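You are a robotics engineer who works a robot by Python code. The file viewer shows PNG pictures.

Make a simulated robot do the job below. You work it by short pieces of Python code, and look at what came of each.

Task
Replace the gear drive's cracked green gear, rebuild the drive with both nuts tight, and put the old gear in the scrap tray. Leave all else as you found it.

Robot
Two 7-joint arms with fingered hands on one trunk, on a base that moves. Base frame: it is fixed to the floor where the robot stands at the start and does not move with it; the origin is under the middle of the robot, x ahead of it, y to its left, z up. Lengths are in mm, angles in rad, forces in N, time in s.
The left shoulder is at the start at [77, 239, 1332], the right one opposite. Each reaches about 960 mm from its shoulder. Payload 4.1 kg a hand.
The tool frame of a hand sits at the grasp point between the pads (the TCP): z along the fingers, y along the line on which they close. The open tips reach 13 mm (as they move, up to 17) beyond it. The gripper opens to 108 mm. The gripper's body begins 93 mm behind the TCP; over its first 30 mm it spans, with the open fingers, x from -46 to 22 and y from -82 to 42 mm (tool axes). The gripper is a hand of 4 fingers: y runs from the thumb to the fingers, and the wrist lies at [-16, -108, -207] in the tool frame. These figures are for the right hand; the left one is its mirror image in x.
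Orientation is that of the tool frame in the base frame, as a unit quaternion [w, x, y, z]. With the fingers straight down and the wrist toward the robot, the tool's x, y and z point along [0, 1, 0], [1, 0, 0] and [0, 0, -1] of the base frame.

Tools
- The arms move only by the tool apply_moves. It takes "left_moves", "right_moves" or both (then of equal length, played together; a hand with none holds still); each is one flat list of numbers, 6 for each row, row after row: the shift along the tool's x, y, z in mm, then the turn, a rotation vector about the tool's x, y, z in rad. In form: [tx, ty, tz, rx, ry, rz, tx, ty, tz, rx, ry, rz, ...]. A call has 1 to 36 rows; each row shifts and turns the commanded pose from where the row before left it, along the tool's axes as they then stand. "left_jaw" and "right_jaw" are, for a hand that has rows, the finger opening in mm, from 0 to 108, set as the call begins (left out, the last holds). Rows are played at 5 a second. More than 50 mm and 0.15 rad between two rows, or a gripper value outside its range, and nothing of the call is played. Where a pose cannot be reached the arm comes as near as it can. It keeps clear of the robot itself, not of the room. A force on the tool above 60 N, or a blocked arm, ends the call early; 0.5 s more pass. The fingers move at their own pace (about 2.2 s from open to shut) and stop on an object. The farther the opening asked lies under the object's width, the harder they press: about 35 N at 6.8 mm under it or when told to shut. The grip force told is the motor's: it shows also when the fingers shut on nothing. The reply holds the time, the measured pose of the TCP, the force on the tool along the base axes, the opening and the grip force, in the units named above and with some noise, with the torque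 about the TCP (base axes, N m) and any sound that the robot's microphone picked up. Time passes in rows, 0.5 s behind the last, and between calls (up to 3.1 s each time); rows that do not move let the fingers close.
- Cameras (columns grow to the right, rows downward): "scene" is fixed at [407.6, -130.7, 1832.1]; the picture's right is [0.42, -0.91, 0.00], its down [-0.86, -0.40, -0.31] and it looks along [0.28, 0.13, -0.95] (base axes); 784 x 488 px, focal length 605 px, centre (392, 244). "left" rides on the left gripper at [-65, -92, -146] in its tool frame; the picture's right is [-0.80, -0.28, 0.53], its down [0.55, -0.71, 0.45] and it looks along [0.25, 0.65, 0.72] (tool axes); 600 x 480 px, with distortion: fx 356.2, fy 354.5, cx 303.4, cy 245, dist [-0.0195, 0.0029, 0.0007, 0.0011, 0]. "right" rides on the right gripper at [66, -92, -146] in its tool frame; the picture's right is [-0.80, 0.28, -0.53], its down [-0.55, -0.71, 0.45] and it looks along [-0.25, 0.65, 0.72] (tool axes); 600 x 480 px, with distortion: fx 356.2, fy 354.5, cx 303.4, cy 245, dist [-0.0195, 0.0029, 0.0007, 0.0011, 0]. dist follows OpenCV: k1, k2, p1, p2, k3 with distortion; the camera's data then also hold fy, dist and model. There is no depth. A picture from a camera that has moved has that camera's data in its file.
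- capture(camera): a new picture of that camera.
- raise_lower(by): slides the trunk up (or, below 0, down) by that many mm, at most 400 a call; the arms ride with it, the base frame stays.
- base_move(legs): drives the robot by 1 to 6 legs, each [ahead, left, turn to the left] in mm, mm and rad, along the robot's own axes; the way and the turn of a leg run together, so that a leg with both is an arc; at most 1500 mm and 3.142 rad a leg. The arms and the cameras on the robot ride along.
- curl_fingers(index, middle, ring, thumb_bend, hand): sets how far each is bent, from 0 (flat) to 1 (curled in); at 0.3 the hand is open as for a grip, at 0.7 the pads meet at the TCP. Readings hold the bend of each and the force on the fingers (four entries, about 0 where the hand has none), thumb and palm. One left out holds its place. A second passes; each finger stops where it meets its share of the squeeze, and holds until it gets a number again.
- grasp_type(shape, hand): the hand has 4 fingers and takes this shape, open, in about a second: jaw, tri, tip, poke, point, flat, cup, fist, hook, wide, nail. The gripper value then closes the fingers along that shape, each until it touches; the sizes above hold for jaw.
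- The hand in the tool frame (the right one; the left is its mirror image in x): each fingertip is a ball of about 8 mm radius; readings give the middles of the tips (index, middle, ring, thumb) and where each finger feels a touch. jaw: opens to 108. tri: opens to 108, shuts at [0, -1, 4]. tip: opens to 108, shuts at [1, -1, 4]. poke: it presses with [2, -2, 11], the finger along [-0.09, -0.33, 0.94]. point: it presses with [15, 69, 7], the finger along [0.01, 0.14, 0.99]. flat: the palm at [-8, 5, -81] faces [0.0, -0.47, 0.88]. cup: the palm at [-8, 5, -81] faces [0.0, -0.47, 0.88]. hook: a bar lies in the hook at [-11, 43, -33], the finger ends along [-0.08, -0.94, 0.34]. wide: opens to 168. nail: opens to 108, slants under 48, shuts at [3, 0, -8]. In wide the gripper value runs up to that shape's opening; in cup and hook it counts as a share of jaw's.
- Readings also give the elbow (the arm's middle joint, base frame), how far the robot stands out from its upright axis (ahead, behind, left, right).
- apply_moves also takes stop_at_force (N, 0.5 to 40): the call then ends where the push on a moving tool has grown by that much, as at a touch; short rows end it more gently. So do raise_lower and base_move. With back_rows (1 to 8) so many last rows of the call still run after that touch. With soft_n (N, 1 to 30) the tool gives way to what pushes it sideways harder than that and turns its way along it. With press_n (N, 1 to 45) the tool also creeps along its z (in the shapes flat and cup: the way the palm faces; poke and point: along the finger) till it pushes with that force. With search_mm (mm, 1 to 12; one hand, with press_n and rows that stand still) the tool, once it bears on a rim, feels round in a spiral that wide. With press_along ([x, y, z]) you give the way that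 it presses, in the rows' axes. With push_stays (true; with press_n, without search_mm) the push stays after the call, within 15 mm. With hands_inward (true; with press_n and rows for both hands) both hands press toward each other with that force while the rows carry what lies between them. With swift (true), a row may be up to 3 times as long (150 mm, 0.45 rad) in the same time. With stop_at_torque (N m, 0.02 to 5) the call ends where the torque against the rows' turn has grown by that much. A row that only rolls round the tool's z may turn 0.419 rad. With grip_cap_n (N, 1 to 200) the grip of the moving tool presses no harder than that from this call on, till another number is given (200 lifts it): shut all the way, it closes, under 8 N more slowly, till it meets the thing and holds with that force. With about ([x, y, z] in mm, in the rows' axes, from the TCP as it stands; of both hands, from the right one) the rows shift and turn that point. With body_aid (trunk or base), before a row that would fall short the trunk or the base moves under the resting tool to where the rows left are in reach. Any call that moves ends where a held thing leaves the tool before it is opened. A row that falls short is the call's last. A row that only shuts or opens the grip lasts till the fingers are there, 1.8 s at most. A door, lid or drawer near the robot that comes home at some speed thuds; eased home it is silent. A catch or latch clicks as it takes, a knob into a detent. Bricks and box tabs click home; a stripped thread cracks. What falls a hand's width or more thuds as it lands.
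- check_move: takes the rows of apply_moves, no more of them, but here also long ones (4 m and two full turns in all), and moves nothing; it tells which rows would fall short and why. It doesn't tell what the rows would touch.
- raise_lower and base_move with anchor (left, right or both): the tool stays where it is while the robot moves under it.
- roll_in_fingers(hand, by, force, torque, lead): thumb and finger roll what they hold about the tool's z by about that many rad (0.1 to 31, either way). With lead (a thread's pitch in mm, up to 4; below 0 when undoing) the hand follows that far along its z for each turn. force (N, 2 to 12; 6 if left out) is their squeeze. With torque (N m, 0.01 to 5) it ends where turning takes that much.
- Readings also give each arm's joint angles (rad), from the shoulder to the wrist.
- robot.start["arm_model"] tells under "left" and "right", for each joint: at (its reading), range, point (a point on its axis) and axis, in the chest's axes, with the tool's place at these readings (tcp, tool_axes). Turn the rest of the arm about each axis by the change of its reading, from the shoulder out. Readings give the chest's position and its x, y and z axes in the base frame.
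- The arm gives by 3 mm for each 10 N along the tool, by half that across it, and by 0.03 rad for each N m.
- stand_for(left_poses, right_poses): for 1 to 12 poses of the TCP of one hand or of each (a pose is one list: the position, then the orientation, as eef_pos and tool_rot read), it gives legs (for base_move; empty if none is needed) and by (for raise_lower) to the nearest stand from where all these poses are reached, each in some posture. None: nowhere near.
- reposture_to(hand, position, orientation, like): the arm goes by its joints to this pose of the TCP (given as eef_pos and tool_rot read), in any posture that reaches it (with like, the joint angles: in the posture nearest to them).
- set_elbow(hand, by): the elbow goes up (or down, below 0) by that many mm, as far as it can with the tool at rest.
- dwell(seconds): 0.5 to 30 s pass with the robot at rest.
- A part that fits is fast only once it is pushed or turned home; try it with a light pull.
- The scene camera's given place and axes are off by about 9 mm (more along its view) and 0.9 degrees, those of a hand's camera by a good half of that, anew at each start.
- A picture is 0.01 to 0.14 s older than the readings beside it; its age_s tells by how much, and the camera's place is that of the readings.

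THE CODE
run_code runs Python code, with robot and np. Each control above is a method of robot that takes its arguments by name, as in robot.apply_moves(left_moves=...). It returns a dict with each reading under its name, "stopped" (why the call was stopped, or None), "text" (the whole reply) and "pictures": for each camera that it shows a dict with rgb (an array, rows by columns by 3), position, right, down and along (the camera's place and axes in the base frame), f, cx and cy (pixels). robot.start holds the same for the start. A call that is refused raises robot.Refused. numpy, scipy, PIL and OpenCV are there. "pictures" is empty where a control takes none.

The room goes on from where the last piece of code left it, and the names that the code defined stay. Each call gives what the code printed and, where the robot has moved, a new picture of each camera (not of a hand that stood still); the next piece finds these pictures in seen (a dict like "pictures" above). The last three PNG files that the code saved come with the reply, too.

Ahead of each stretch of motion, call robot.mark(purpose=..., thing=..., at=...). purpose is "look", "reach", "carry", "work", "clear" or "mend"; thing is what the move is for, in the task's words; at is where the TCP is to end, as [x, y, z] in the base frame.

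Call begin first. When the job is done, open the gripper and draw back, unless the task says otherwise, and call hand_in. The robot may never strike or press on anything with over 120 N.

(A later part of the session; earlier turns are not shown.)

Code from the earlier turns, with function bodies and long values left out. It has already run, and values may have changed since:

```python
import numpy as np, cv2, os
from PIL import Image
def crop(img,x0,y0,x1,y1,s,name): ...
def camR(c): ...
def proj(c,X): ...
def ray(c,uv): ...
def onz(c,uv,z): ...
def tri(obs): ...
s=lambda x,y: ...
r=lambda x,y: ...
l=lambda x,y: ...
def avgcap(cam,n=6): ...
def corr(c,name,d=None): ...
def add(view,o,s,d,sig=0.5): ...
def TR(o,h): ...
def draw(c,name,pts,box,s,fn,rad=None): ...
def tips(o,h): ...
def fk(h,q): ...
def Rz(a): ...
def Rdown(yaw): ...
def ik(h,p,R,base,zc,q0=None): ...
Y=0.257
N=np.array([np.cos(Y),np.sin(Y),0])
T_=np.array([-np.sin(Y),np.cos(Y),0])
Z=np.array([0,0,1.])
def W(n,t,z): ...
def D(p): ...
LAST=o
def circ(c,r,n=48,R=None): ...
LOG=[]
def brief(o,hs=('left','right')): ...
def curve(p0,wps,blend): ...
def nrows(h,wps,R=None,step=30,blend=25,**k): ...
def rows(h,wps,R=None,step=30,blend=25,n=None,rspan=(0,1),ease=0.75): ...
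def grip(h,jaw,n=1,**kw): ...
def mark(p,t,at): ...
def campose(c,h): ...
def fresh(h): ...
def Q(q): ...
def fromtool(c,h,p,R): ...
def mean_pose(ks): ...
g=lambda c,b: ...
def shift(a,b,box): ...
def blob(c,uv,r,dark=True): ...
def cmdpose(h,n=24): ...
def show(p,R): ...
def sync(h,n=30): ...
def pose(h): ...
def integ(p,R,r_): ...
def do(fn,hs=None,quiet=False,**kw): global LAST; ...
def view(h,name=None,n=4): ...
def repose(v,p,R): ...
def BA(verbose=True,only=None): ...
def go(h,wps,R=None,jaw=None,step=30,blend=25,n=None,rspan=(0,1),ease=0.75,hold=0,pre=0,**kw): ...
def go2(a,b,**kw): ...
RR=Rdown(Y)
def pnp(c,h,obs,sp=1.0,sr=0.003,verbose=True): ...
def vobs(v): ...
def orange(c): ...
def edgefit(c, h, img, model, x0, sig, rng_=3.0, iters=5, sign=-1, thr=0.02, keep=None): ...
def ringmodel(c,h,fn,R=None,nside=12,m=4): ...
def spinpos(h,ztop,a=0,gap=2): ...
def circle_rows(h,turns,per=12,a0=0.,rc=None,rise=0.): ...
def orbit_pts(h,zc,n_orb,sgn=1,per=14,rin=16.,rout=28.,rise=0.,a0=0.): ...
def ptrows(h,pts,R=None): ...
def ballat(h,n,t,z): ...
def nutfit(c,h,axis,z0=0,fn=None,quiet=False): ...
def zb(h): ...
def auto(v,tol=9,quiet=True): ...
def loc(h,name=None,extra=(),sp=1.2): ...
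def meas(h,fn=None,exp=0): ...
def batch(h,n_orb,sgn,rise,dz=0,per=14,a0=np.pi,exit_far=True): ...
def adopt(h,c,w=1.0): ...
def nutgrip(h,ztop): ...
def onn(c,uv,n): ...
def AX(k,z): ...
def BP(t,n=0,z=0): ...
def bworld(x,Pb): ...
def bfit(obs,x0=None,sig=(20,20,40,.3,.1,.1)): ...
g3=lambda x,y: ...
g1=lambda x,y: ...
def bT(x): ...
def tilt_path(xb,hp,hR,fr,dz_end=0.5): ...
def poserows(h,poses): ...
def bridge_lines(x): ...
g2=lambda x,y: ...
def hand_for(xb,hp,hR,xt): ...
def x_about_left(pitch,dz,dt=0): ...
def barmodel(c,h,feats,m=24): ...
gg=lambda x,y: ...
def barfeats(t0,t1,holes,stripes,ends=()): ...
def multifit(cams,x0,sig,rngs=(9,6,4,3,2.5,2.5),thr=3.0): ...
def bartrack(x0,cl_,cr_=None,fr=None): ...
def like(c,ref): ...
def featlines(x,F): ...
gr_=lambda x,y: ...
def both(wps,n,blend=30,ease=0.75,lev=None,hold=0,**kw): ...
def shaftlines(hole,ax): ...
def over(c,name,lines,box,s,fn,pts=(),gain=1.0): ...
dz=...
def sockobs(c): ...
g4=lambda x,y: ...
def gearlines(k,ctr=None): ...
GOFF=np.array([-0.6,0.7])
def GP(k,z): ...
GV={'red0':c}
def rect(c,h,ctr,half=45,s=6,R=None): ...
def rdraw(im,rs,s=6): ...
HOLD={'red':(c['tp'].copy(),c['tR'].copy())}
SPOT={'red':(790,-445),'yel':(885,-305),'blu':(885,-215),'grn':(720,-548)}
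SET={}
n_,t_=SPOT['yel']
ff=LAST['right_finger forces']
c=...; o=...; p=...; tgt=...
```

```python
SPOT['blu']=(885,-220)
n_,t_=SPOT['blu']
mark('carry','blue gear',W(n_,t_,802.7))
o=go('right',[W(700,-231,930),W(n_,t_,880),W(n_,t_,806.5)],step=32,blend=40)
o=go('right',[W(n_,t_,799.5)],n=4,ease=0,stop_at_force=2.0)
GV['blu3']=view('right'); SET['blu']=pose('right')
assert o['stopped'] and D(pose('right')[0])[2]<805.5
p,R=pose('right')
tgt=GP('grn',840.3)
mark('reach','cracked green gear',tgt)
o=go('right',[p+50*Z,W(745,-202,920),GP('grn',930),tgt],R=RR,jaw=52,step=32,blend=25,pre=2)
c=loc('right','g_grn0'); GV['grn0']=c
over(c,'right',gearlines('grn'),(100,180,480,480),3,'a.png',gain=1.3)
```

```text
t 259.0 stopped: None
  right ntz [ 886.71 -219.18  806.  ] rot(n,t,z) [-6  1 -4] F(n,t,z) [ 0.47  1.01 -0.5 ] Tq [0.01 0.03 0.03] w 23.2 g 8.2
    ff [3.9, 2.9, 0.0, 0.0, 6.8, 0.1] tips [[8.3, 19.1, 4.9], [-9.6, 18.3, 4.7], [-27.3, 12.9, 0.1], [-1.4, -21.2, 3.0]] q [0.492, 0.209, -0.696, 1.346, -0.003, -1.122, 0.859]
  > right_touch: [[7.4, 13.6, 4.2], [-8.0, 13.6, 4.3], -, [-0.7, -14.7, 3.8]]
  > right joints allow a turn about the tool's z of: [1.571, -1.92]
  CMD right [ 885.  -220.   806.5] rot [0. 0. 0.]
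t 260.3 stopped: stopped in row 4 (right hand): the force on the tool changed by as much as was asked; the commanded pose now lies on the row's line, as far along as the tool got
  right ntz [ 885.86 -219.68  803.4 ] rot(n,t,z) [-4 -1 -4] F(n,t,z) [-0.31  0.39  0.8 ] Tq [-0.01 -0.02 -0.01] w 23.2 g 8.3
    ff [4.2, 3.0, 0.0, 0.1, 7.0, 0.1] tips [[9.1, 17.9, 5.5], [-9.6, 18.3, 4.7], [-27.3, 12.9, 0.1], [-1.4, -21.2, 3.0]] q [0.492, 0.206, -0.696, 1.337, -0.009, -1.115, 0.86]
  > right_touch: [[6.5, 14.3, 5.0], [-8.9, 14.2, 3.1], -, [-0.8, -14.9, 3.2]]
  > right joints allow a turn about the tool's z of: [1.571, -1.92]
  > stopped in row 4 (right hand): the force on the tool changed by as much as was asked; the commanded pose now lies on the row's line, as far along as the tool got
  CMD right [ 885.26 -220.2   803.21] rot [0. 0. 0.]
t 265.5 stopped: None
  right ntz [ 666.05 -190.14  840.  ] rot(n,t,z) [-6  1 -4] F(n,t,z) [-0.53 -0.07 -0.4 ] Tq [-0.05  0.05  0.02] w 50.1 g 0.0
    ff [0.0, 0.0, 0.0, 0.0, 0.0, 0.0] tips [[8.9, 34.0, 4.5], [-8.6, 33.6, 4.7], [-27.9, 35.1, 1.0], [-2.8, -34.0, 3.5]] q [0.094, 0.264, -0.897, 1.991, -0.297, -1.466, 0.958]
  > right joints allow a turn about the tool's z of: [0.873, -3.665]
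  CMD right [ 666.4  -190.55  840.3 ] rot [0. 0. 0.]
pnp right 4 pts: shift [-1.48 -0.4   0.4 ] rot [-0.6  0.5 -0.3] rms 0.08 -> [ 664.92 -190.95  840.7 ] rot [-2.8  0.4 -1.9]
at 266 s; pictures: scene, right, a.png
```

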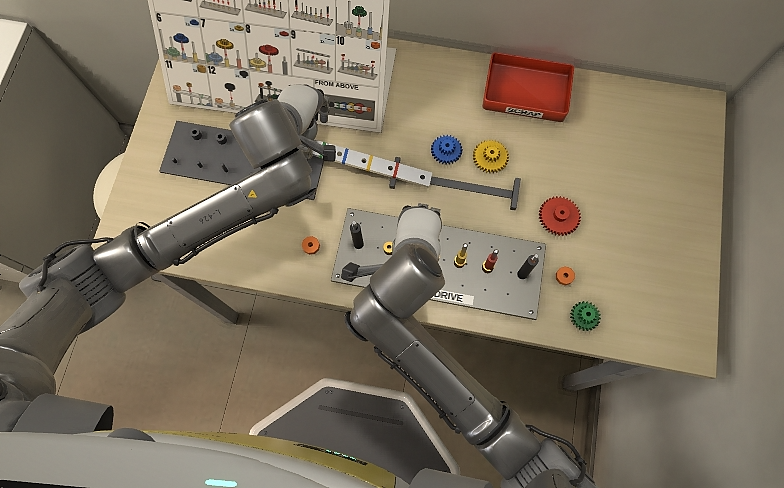

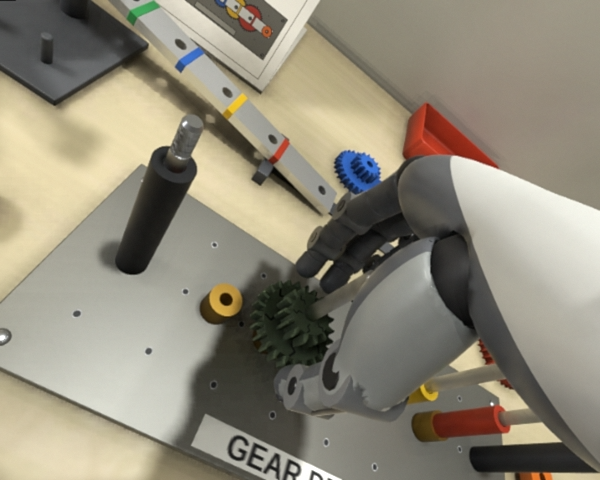

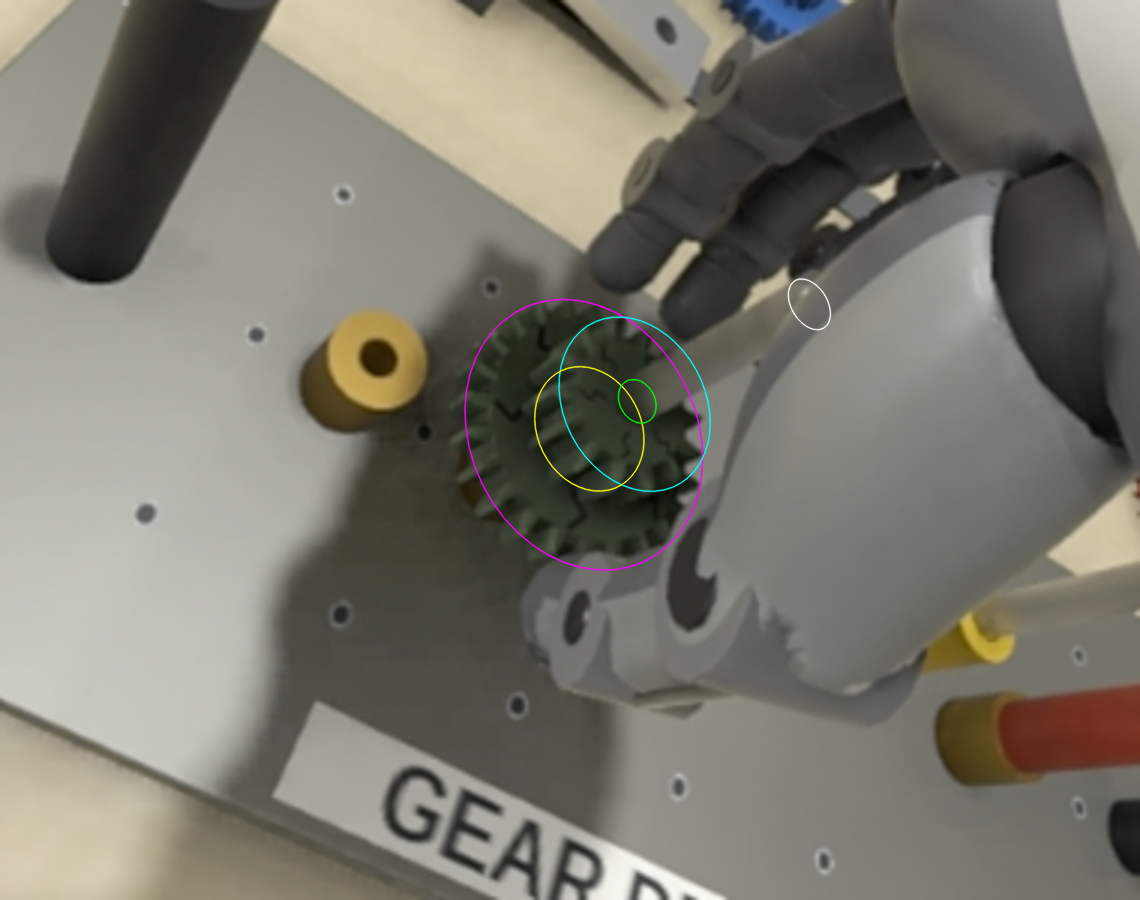

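```python
adopt('right',c,0.8)
tgt=GP('grn',840.3)+0.3*N
mark('reach','cracked green gear',tgt)
o=go('right',[tgt],R=RR,jaw=16,n=2,hold=3,grip_cap_n=8)
c=loc('right','g_grn1'); GV['grn1']=c; HOLD['grn']=(c['tp'].copy(),c['tR'].copy())
ff=LAST['right_finger forces']
if min(ff[0],ff[1])>0.8 and ff[4]>3 and ff[2]<0.5 and ff[5]<0.5:
    p,R=pose('right'); tgt=p+82*Z
    mark('carry','cracked green gear',tgt)
    o=go('right',[tgt],n=10,ease=0.6)
    c=loc('right','g_grn2'); GV['grn2']=c
    over(c,'right',gearlines('grn',AX('grn',0)+82*Z)[:4]+[circ(AX('grn',889),4),circ(AX('grn',819),7)],(100,180,480,480),3,'a.png',gain=1.3)
```

```text
t 267.5 stopped: None
  right ntz [ 666.09 -190.77  841.3 ] rot(n,t,z) [-4 -1 -4] F(n,t,z) [0.32 0.43 0.1 ] Tq [-0.01  0.01 -0.04] w 25.3 g 5.5
    ff [3.1, 2.1, 0.0, 0.0, 4.3, 0.1] tips [[9.3, 19.8, 4.3], [-9.0, 20.3, 3.0], [-27.1, 15.8, 1.8], [-1.1, -20.8, 2.8]] q [0.099, 0.26, -0.894, 1.986, -0.295, -1.464, 0.958]
  > left_mean force: [0.03, -0.4, -0.13]
  > right_mean force: [-0.11, 0.09, -0.17]
  > right_touch: [[6.4, 16.0, 3.3], [-7.2, 16.7, 4.7], -, [-2.2, -15.0, 4.4]]
  > right joints allow a turn about the tool's z of: [0.873, -3.665]
  CMD right [ 666.7  -190.55  840.3 ] rot [0. 0. 0.]
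pnp right 6 pts: shift [0.31 0.06 0.47] rot [ 0.   0.  -1.7] rms 0.06 -> [ 667.01 -190.49  840.77] rot [-2.5 -0.4 -2.9]
t 270.0 stopped: None
  right ntz [ 666.74 -190.63  922.8 ] rot(n,t,z) [-4 -1 -4] F(n,t,z) [-0.   -0.41 -0.9 ] Tq [ 0.   -0.02  0.03] w 24.2 g 5.8
    ff [3.0, 2.1, 0.0, 0.1, 4.4, 0.0] tips [[9.3, 19.8, 4.3], [-9.0, 20.3, 3.0], [-27.1, 15.8, 1.8], [-1.1, -20.8, 2.8]] q [0.176, 0.222, -0.859, 2.171, -0.251, -1.716, 0.876]
  > right_touch: [[6.9, 15.0, 3.5], [-6.6, 15.7, 3.5], -, [-2.6, -14.6, 2.7]]
  > right joints allow a turn about the tool's z of: [0.698, -5.76]
  CMD right [ 666.7  -190.55  922.3 ] rot [0. 0. 0.]
pnp right 6 pts: shift [0.19 0.46 0.61] rot [ 0.2 -0.  -0.6] rms 0.07 -> [ 666.89 -190.09  922.91] rot [-2.5 -1.2 -3. ]
at 270 s; pictures: scene, right, a.png
```

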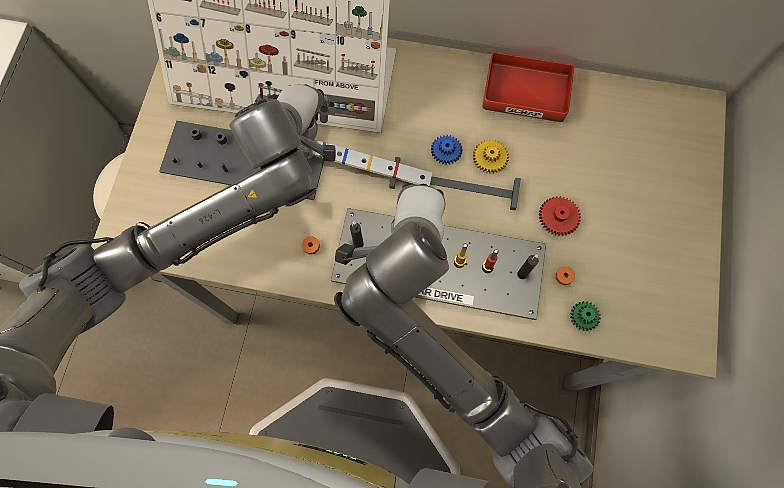

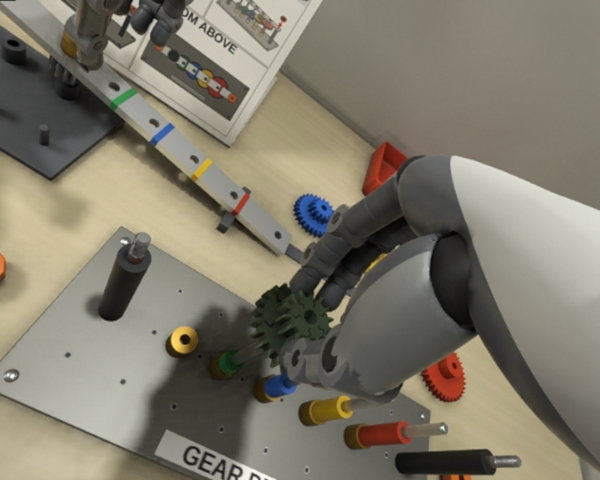

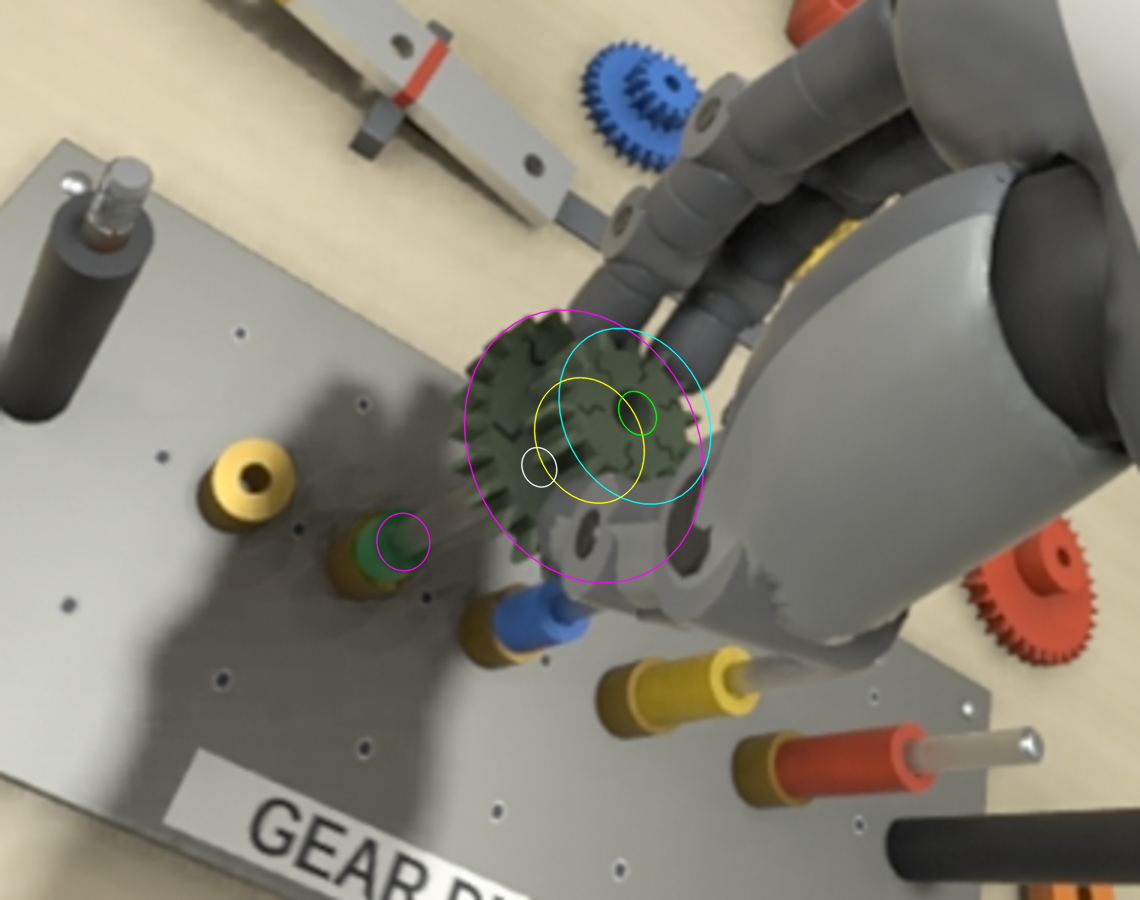

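```python
seenl=set()
for fn,kw,o_ in LOG:
    p=D(np.array(o_['right_eef_pos'])); e=D(np.array(o_['right_elbow']))
    key=tuple((p//25).astype(int))
    if p[1]<-380 and key not in seenl: seenl.add(key); print(fn,p,e, show(*TR(o_,'right')).split('rot')[1])
cs,_,_=avgcap('scene',4)
NEWG=W(615,-508.7,0)
over(cs,'scene',[circ(NEWG+804.9*Z,16),circ(NEWG+789*Z,26),circ(NEWG+804.9*Z,4),circ(W(720,-548,789),26)],(520,200,660,360),7,'a.png')
def chk(h,wps,R=None,**kw):
    r=robot.check_move(**{h+'_moves':rows(h,wps,R,**kw)}); print(r['text'])
chk('right',[W(725,-240,938),W(730,-450,930),W(720,-548,880),W(720,-548,806),W(700,-540,850),W(615,-508,850),W(615,-508,802)],R=Rdown(Y-0.25),step=40)
```

```text
grasp_type [ 707.4  -478.52  989.  ] [ 322.06 -581.15 1021.4 ]  [1.6 1.2 6.8]
apply_moves [ 666.56 -391.59  953.3 ] [ 295.62 -530.67  987.  ]  [ 1.6  1.2 -3.2]
apply_moves [ 667.66 -388.57  902.2 ] [ 268.74 -521.64  979.6 ]  [ 0.4  2.8 -3.2]
apply_moves [ 640.43 -389.89  919.9 ] [ 248.4  -532.94  987.7 ]  [ 4.8  3.7 -3.2]
apply_moves [ 601.3  -392.43  912.9 ] [ 210.94 -547.6   999.5 ]  [-2.8  0.4 -0.4]
apply_moves [ 667.2  -390.72  930.6 ] [ 283.86 -548.67  994.7 ]  [-2.8  0.4 -0.4]
apply_moves [ 679.   -464.65  802.4 ] [ 239.61 -551.83  999.7 ]  [-2.8  0.4 -0.4]
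apply_moves [ 679.02 -464.96  797.7 ] [ 237.93 -547.97  996.1 ]  [-2.8  0.4 -0.4]
apply_moves [ 666.89 -461.16  945.6 ] [ 265.73 -590.12 1022.  ]  [-2.8  0.4 -0.4]
apply_moves [ 667.41 -391.5   888.5 ] [ 266.11 -538.32  991.2 ]  [-2.8  0.4 -0.4]
apply_moves [ 791.01 -444.04  806.8 ] [ 354.8  -561.22 1012.9 ]  [-2.8  0.4 -4.4]
every row is in reach
right fingertips at the last pose, as now bent (base frame): [[745.0, -325.0, 799.0], [745.0, -343.0, 799.0], [740.0, -361.0, 802.0], [704.0, -336.0, 800.0]]
at 270 s; pictures: scene, a.png
```

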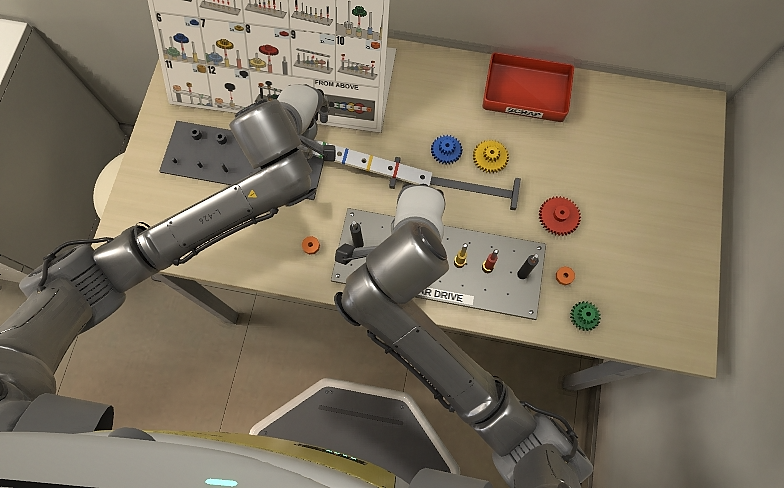

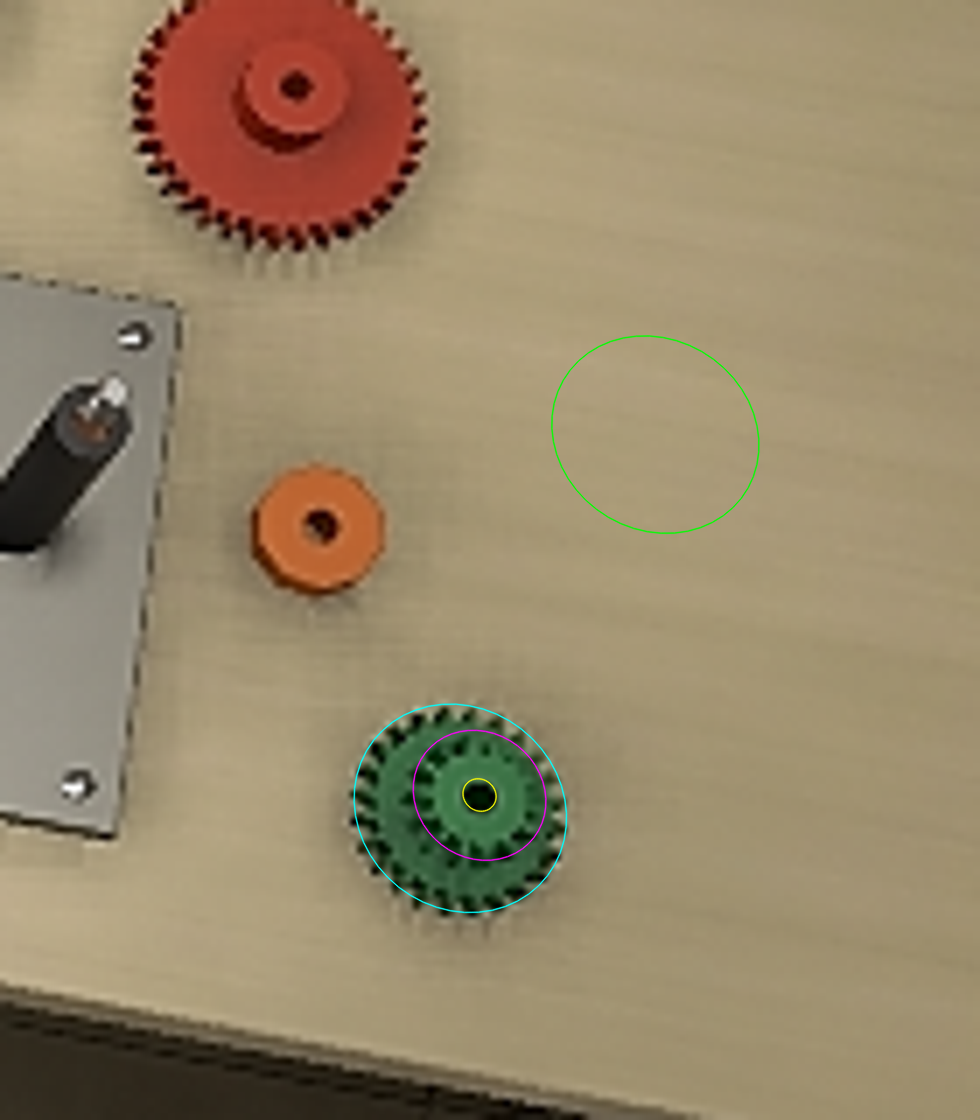

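```python
SPOT['grn']=(722,-542)
n_,t_=SPOT['grn']
mark('carry','cracked green gear',W(n_,t_,802.7))
o=go('right',[W(715,-235,942),W(728,-440,935),W(n_,t_,880),W(n_,t_,806.5)],step=34,blend=45)
print(D(LAST['right_elbow']))
o=go('right',[W(n_,t_,799.5)],n=4,ease=0,stop_at_force=2.0)
GV['grn3']=view('right'); SET['grn']=pose('right')
assert o['stopped'] and D(pose('right')[0])[2]<805.5
p,R=pose('right')
tgt=W(615+GOFF[0],-508.7+GOFF[1],802.8)
mark('reach','new green gear',tgt)
o=go('right',[p+42*Z,tgt+42*Z,tgt],R=RR,jaw=52,step=26,blend=22,pre=2)
print(D(LAST['right_elbow']))
c=loc('right','g_new0'); GV['new0']=c
ctr=NEWG+(804.9-843)*Z
over(c,'right',gearlines('grn',ctr)[:4],(100,180,480,480),3,'a.png',gain=1.3)
```

```text
t 275.0 stopped: None
  right ntz [ 722.1  -541.01  806.4 ] rot(n,t,z) [-3  0 -4] F(n,t,z) [-0.54 -0.48 -0.1 ] Tq [ 0.    0.01 -0.01] w 24.8 g 5.5
    ff [3.6, 2.2, 0.1, 0.1, 4.7, 0.0] tips [[9.3, 18.9, 4.1], [-9.0, 20.3, 3.0], [-27.1, 15.8, 1.8], [-1.1, -20.8, 2.8]] q [-0.077, 0.654, -0.251, 1.848, 0.347, -0.972, 0.429]
  > right_touch: [[7.0, 14.6, 3.9], [-8.2, 14.6, 3.6], -, [-0.6, -15.0, 2.9]]
  > right joints allow a turn about the tool's z of: [3.665, -3.84]
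  CMD right [ 722.  -542.   806.5] rot [0. 0. 0.]
[ 273.07 -592.47 1022.9 ]
t 276.4 stopped: stopped in row 4 (right hand): the force on the tool changed by as much as was asked; the commanded pose now lies on the row's line, as far along as the tool got
  right ntz [ 723.33 -541.44  802.3 ] rot(n,t,z) [-3  0 -4] F(n,t,z) [ 0.39 -0.1   0.8 ] Tq [ 0.04 -0.    0.  ] w 25.2 g 6.4
    ff [3.8, 2.5, 0.0, 0.0, 5.7, 0.0] tips [[9.3, 18.9, 4.1], [-9.0, 20.3, 3.0], [-27.1, 15.8, 1.8], [-1.1, -20.8, 2.8]] q [-0.073, 0.649, -0.253, 1.838, 0.344, -0.965, 0.428]
  > right_touch: [[7.6, 15.8, 4.4], [-7.7, 14.2, 3.4], -, [-1.0, -14.7, 3.2]]
  > right joints allow a turn about the tool's z of: [3.665, -3.84]
  > stopped in row 4 (right hand): the force on the tool changed by as much as was asked; the commanded pose now lies on the row's line, as far along as the tool got
  CMD right [ 722.65 -541.7   803.13] rot [0. 0. 0.]
t 280.4 stopped: None
  right ntz [ 614.24 -508.84  802.5 ] rot(n,t,z) [-3  0 -4] F(n,t,z) [0.05 0.19 0.7 ] Tq [0.01 0.01 0.03] w 51.7 g 0.2
    ff [0.0, 0.0, 0.1, 0.1, 0.0, 0.0] tips [[9.0, 32.9, 3.9], [-9.2, 33.6, 3.5], [-27.8, 33.9, 1.3], [-3.1, -33.9, 3.2]] q [-0.346, 0.604, -0.248, 2.082, 0.19, -0.962, 0.469]
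  > right joints allow a turn about the tool's z of: [1.745, -5.061]
  CMD right [ 614.4 -508.   802.8] rot [0. 0. 0.]
[ 165.93 -573.3  1023.5 ]
no landmarks
at 280 s; pictures: scene, right, a.png
```

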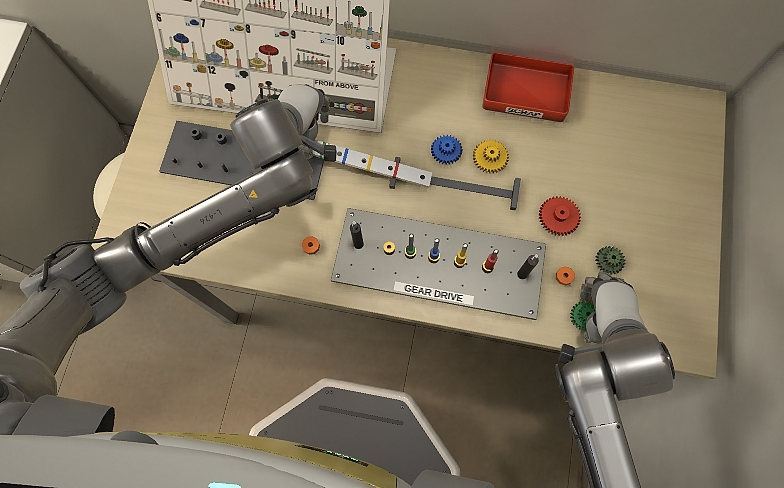

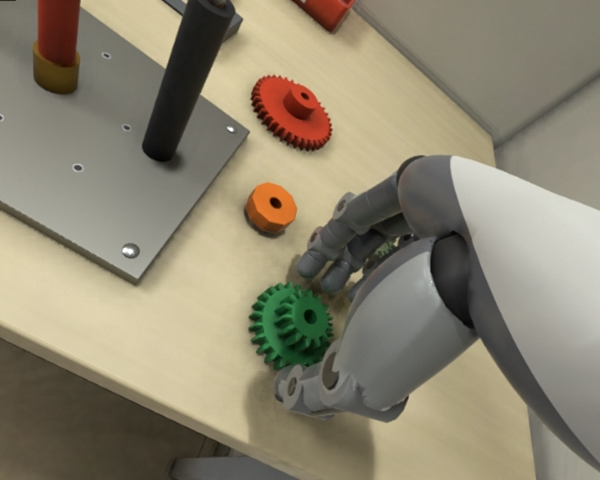

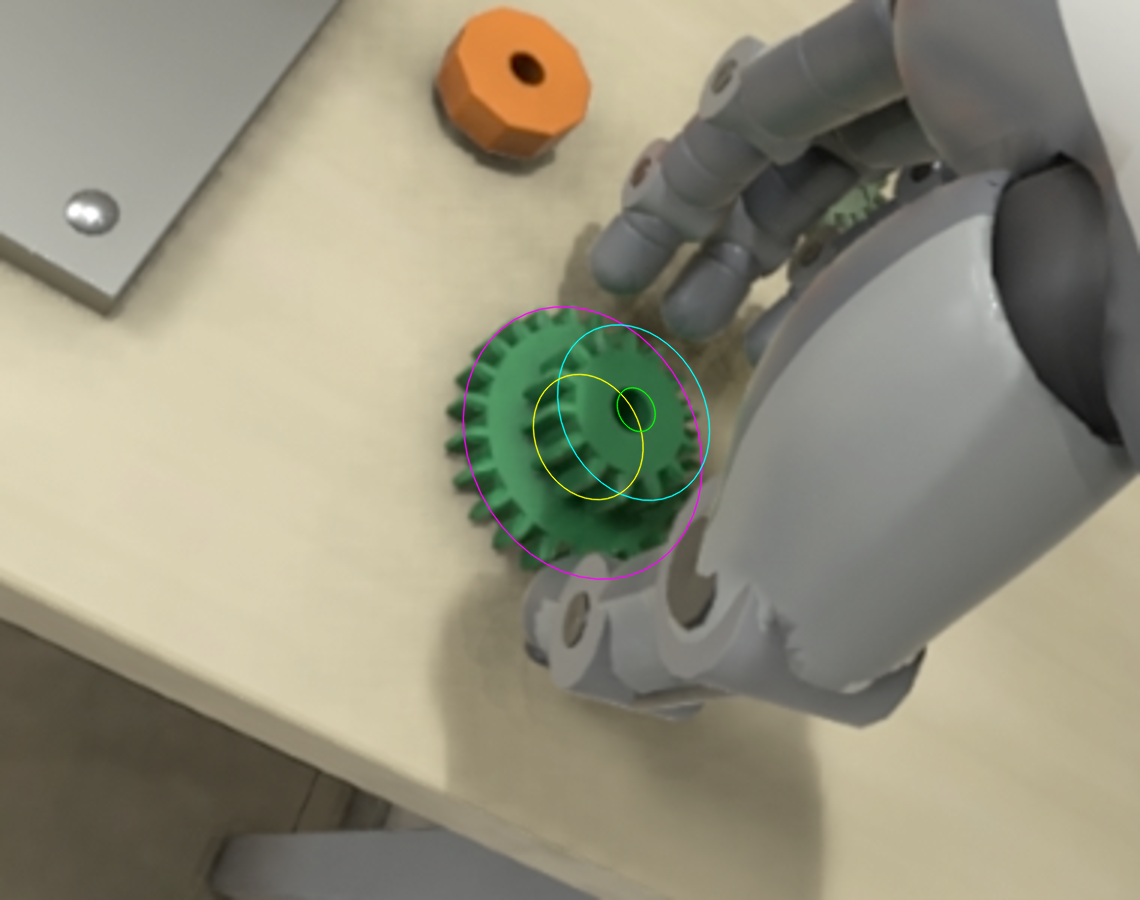

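```python
o=grip('right',14,n=5,grip_cap_n=8)
c=view('right'); GV['new1']=c
ff=LAST['right_finger forces']
assert min(ff[0],ff[1])>0.8 and ff[4]>3
p,R=pose('right'); tgt=GP('grn',919)+0.3*N
mark('carry','new green gear',tgt)
o=go('right',[p+np.array([0,0,70.]),W(605,-440,940),W(640,-230,945),tgt+16*Z,tgt],R=RR,step=34,blend=40)
c=loc('right','g_new2'); GV['new2']=c
dz=919-840.6
over(c,'right',gearlines('grn',AX('grn',0)+dz*Z)[:4]+[circ(AX('grn',889),4),circ(AX('grn',819),7)],(100,180,480,480),3,'a.png',gain=1.3)
Image.fromarray(np.hstack([cv2.resize(GV[k]['rgb'][265:400,235:360],None,fx=4,fy=4,interpolation=cv2.INTER_CUBIC) for k in('grn2','new1','new2')])).save('b.png')
```

```text
t 282.6 stopped: None
  right ntz [ 615.03 -507.81  803.4 ] rot(n,t,z) [-4 -1 -4] F(n,t,z) [ 0.89 -0.54  0.8 ] Tq [-0.   -0.04 -0.02] w 29.4 g 6.1
    ff [0.8, 3.2, 0.1, 0.0, 4.6, 0.0] tips [[8.9, 19.8, 3.8], [-10.1, 24.7, 5.3], [-28.5, 16.6, 0.5], [-1.4, -23.6, 3.2]] q [-0.346, 0.602, -0.248, 2.084, 0.188, -0.963, 0.471]
  > left_mean force: [-0.04, -0.09, -0.04]
  > right_mean force: [-0.33, -0.07, 0.95]
  > right_touch: [[5.2, 13.2, 4.4], [-7.2, 23.0, 12.8], -, [-1.6, -18.6, 6.1]]
  > right joints allow a turn about the tool's z of: [1.745, -5.061]
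  CMD right [ 614.4 -508.   802.8] rot [0. 0. 0.]
Traceback (most recent call last):
  File "code90", line 5, in <module>
    assert min(ff[0],ff[1])>0.8 and ff[4]>3
           ^^^^^^^^^^^^^^^^^^^^^^^^^^^^^^^^
AssertionError
at 283 s; pictures: scene, right
```

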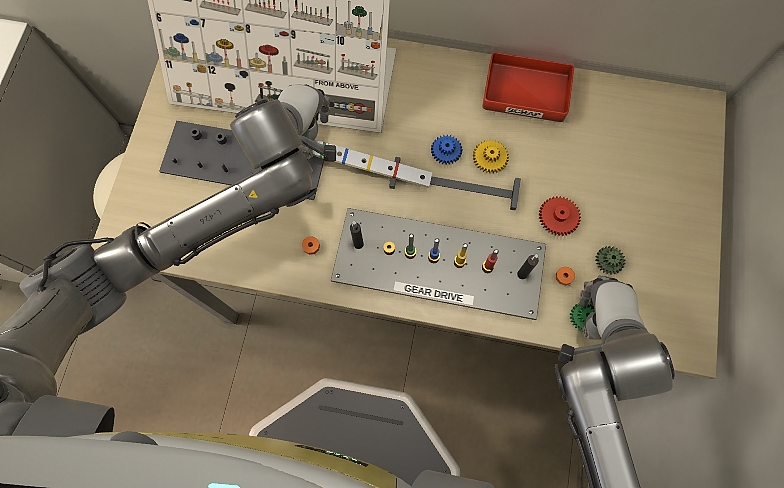

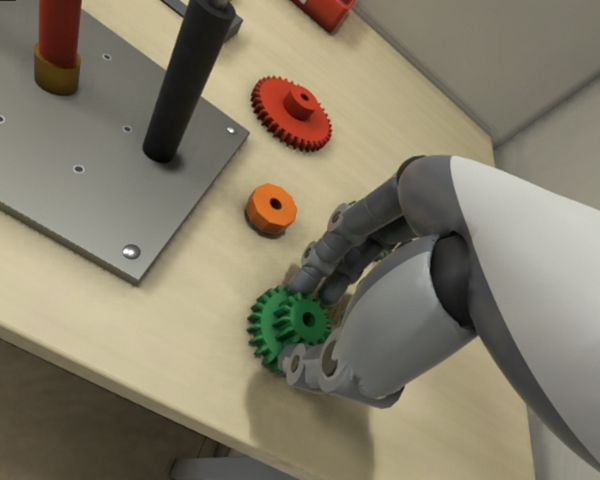

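```python
p,R=pose('right'); tgt=p+1.8*Z-0.8*N+0.3*T_
mark('mend','new green gear',tgt)
o=go('right',[tgt],jaw=38,n=1,pre=1)
o=grip('right',14,n=5,grip_cap_n=8)
c=view('right'); GV['new1']=c
Image.fromarray(np.hstack([cv2.resize(GV[k]['rgb'][265:400,235:360],None,fx=4,fy=4,interpolation=cv2.INTER_CUBIC) for k in('grn2','new0','new1')])).save('b.png')
```

```text
t 284.3 stopped: None
  right ntz [ 615.63 -508.27  803.6 ] rot(n,t,z) [-3  0 -4] F(n,t,z) [ 0.61 -0.06  0.1 ] Tq [-0.01  0.01 -0.02] w 38.3 g 0.0
    ff [0.0, 0.0, 0.1, 0.0, 0.1, 0.0] tips [[9.2, 26.3, 4.1], [-9.5, 26.7, 3.9], [-27.7, 27.3, 1.4], [-2.2, -26.9, 2.6]] q [-0.346, 0.604, -0.248, 2.089, 0.188, -0.969, 0.471]
  > right joints allow a turn about the tool's z of: [1.745, -5.061]
  CMD right [ 613.6 -507.7  804.6] rot [0. 0. 0.]
t 286.4 stopped: None
  right ntz [ 615.6  -508.37  803.6 ] rot(n,t,z) [-3  0 -4] F(n,t,z) [-0.63 -0.04 -0.6 ] Tq [ 0.03 -0.03  0.01] w 25.1 g 8.2
    ff [3.2, 3.9, 0.0, 0.1, 6.7, 0.0] tips [[8.0, 20.6, 3.4], [-9.9, 20.0, 5.1], [-28.2, 15.5, 0.0], [-0.3, -20.0, 3.5]] q [-0.346, 0.604, -0.248, 2.089, 0.188, -0.967, 0.471]
  > left_mean force: [0.03, -0.16, -0.14]
  > right_mean force: [-0.14, 0.01, 0.06]
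  > right_touch: [[5.3, 16.1, 3.6], [-8.5, 15.2, 4.9], -, [-1.1, -14.1, 3.0]]
  > right joints allow a turn about the tool's z of: [1.745, -5.061]
  CMD right [ 613.6 -507.7  804.6] rot [0. 0. 0.]
at 286 s; pictures: scene, right, b.png
```

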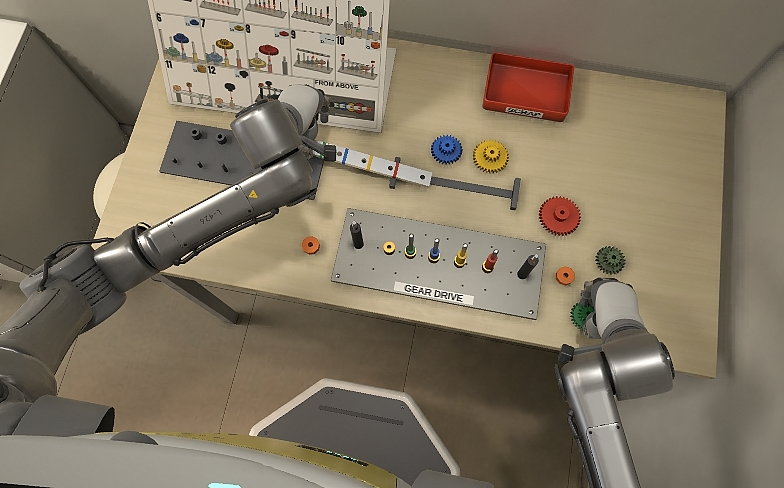

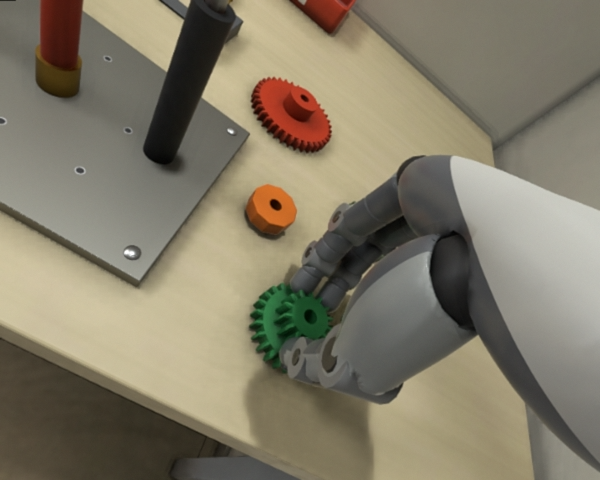

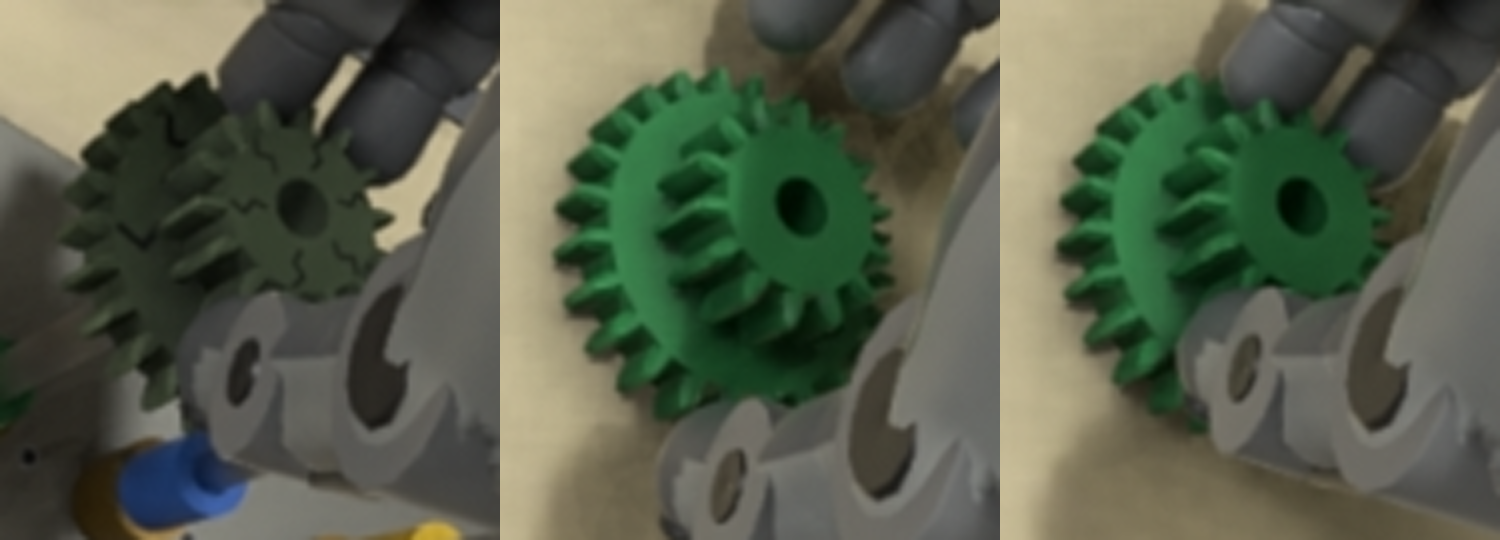

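```python
def tool_pt(c,uv,zt,h='right'):
    cc=corr(c,h); d=ray(cc,uv); o_=c['tR'].T@(cc['position']-c['tp']); d=c['tR'].T@d
    return o_+d*(zt-o_[2])/d[2]
print('old',tool_pt(GV['grn2'],(235+303/4,265+208/4),-(804.9-803.1)),'new',tool_pt(GV['new1'],(235+302/4,265+207/4),-(804.9-804.5)))
p,R=pose('right'); tgt=W(666.1,-189.8,921)
mark('carry','new green gear',tgt)
o=go('right',[p+np.array([0,0,70.]),W(605,-450,945),W(640,-230,948),tgt+16*Z,tgt],R=RR,step=34,blend=40)
c=loc('right','g_new2'); GV['new2']=c
dz=921-842.2
over(c,'right',gearlines('grn',AX('grn',0)+dz*Z)[:4]+[circ(AX('grn',889),4),circ(AX('grn',819),7)],(100,180,480,480),3,'a.png',gain=1.3)
Image.fromarray(np.hstack([cv2.resize(GV[k]['rgb'][265:400,195:360],None,fx=4,fy=4,interpolation=cv2.INTER_CUBIC) for k in('grn2','new2')])).save('b.png')
```

```text
old [-0.16  0.07 -1.8 ] new [-0.63  1.01 -0.4 ]
t 291.2 stopped: None
  right ntz [ 666.59 -189.25  919.1 ] rot(n,t,z) [2 1 4] F(n,t,z) [-0.34 -0.12 -0.9 ] Tq [-0.02 -0.04 -0.01] w 23.6 g 8.1
    ff [2.8, 3.9, 0.1, 0.0, 6.3, 0.0] tips [[9.2, 21.0, 3.3], [-10.2, 20.3, 5.0], [-28.2, 15.5, 0.0], [-0.3, -20.0, 3.5]] q [0.178, 0.236, -0.867, 2.171, -0.239, -1.703, 0.892]
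  > right_touch: [[6.2, 15.2, 4.2], [-8.0, 15.3, 4.7], -, [-1.6, -13.9, 3.5]]
  > right joints allow a turn about the tool's z of: [0.698, -5.76]
  CMD right [ 666.1 -189.8  921. ] rot [0. 0. 0.]
pnp right 6 pts: shift [-0.28  1.01 -0.95] rot [1.1 0.  2.4] rms 0.07 -> [ 665.82 -188.79  920.05] rot [1.5 0.  3.2]
at 291 s; pictures: scene, right, a.png, b.png
```

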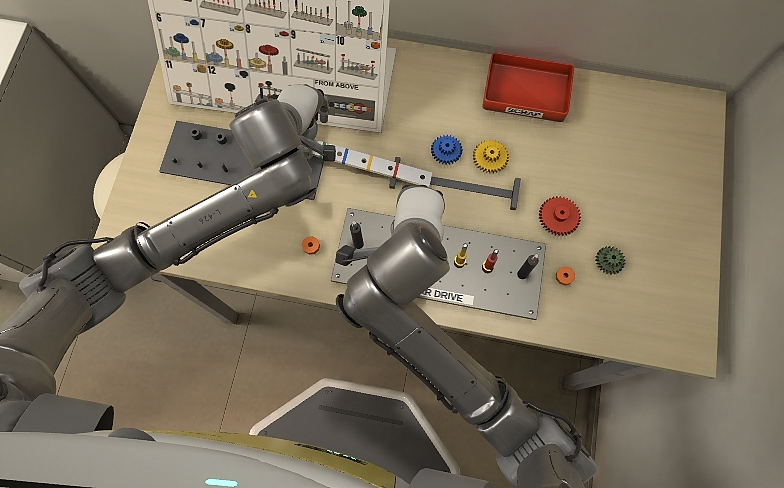

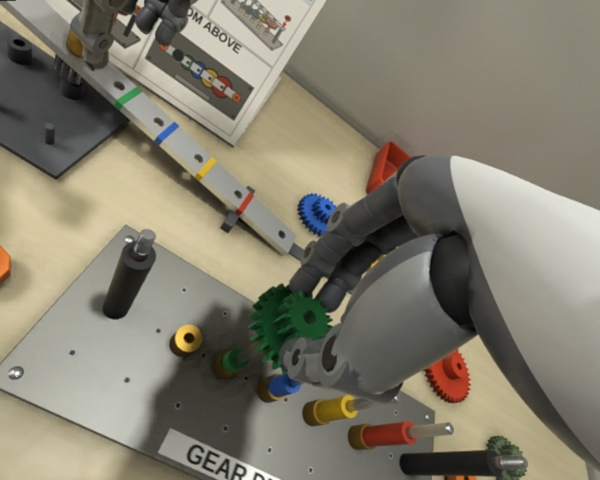

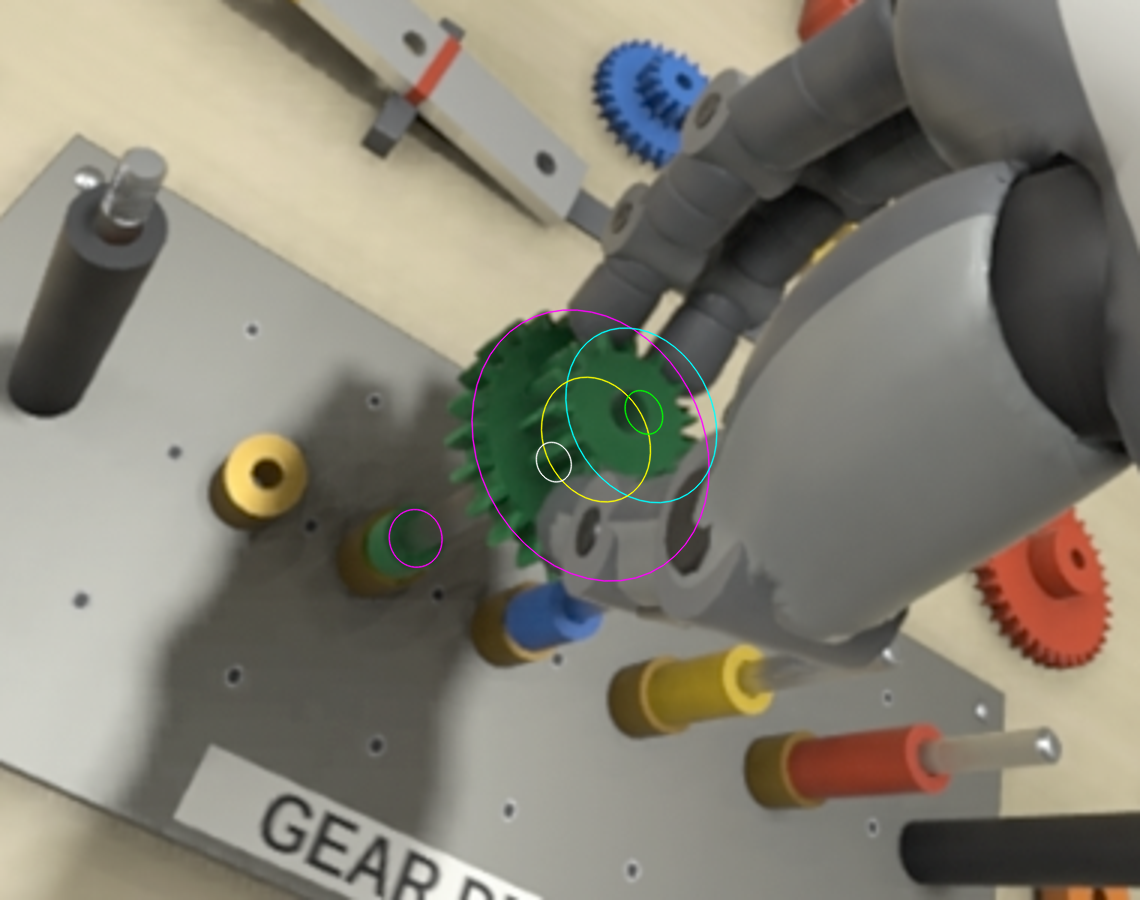

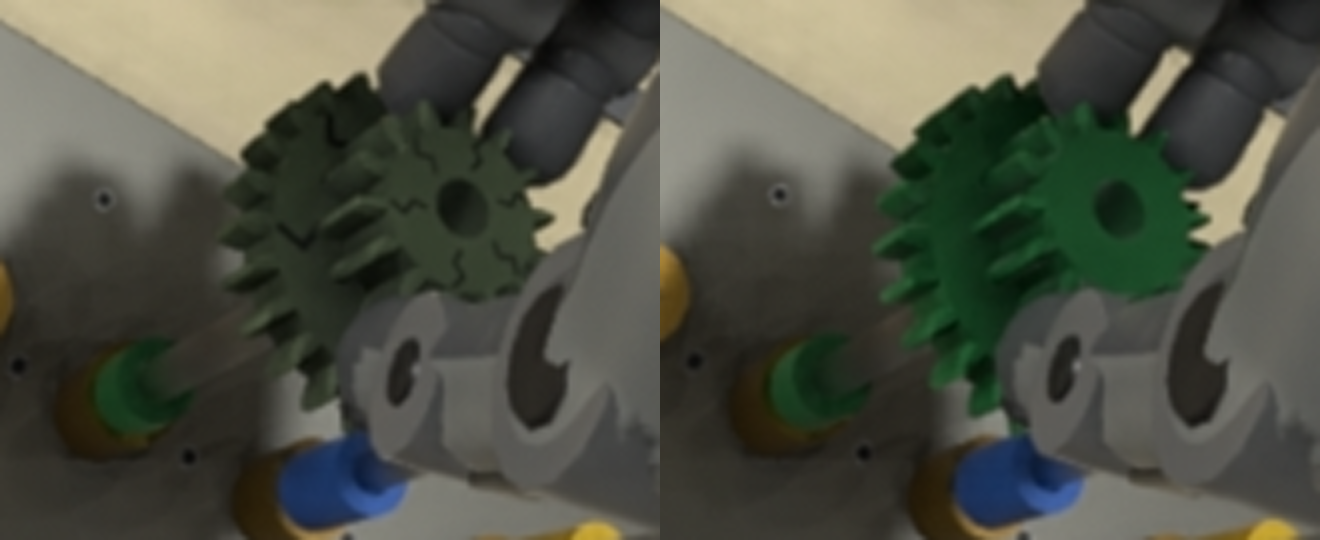

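```python
adopt('right',c,1.0)
mark('carry','new green gear',W(666.2,-190.3,842))
pts=[W(666.2,-190.45,z) for z in [918.5]+list(np.arange(915,838,-4.75))]
o=do('apply_moves',right_moves=ptrows('right',pts),stop_at_force=3.0)
c=loc('right','g_new3'); GV['new3']=c
over(c,'right',gearlines('grn'),(100,180,480,480),3,'a.png',gain=1.3)
```

```text
t 295.3 stopped: None
  right ntz [ 667.6  -191.69  840.  ] rot(n,t,z) [ 1 -2  4] F(n,t,z) [-0.23  0.68  2.  ] Tq [ 0.03 -0.04  0.03] w 25.7 g 7.8
    ff [3.7, 3.6, 0.2, 0.0, 6.4, 0.0] tips [[9.2, 21.0, 3.3], [-10.2, 20.3, 5.0], [-28.2, 15.5, 0.0], [-0.6, -19.3, 1.6]] q [0.101, 0.274, -0.895, 1.995, -0.281, -1.459, 0.962]
  > right_touch: [[7.6, 15.7, 4.1], [-7.9, 14.4, 4.5], -, [-0.5, -13.9, 3.1]]
  > right joints allow a turn about the tool's z of: [0.873, -3.665]
  CMD right [ 666.43 -191.56  839.2 ] rot [0. 0. 0.]
pnp right 5 pts: shift [ 0.44 -0.35  1.6 ] rot [-0.8  0.2  1.8] rms 0.09 -> [ 666.87 -191.91  840.81] rot [-0.3 -0.4  3.2]
at 295 s; pictures: scene, right, a.png
```

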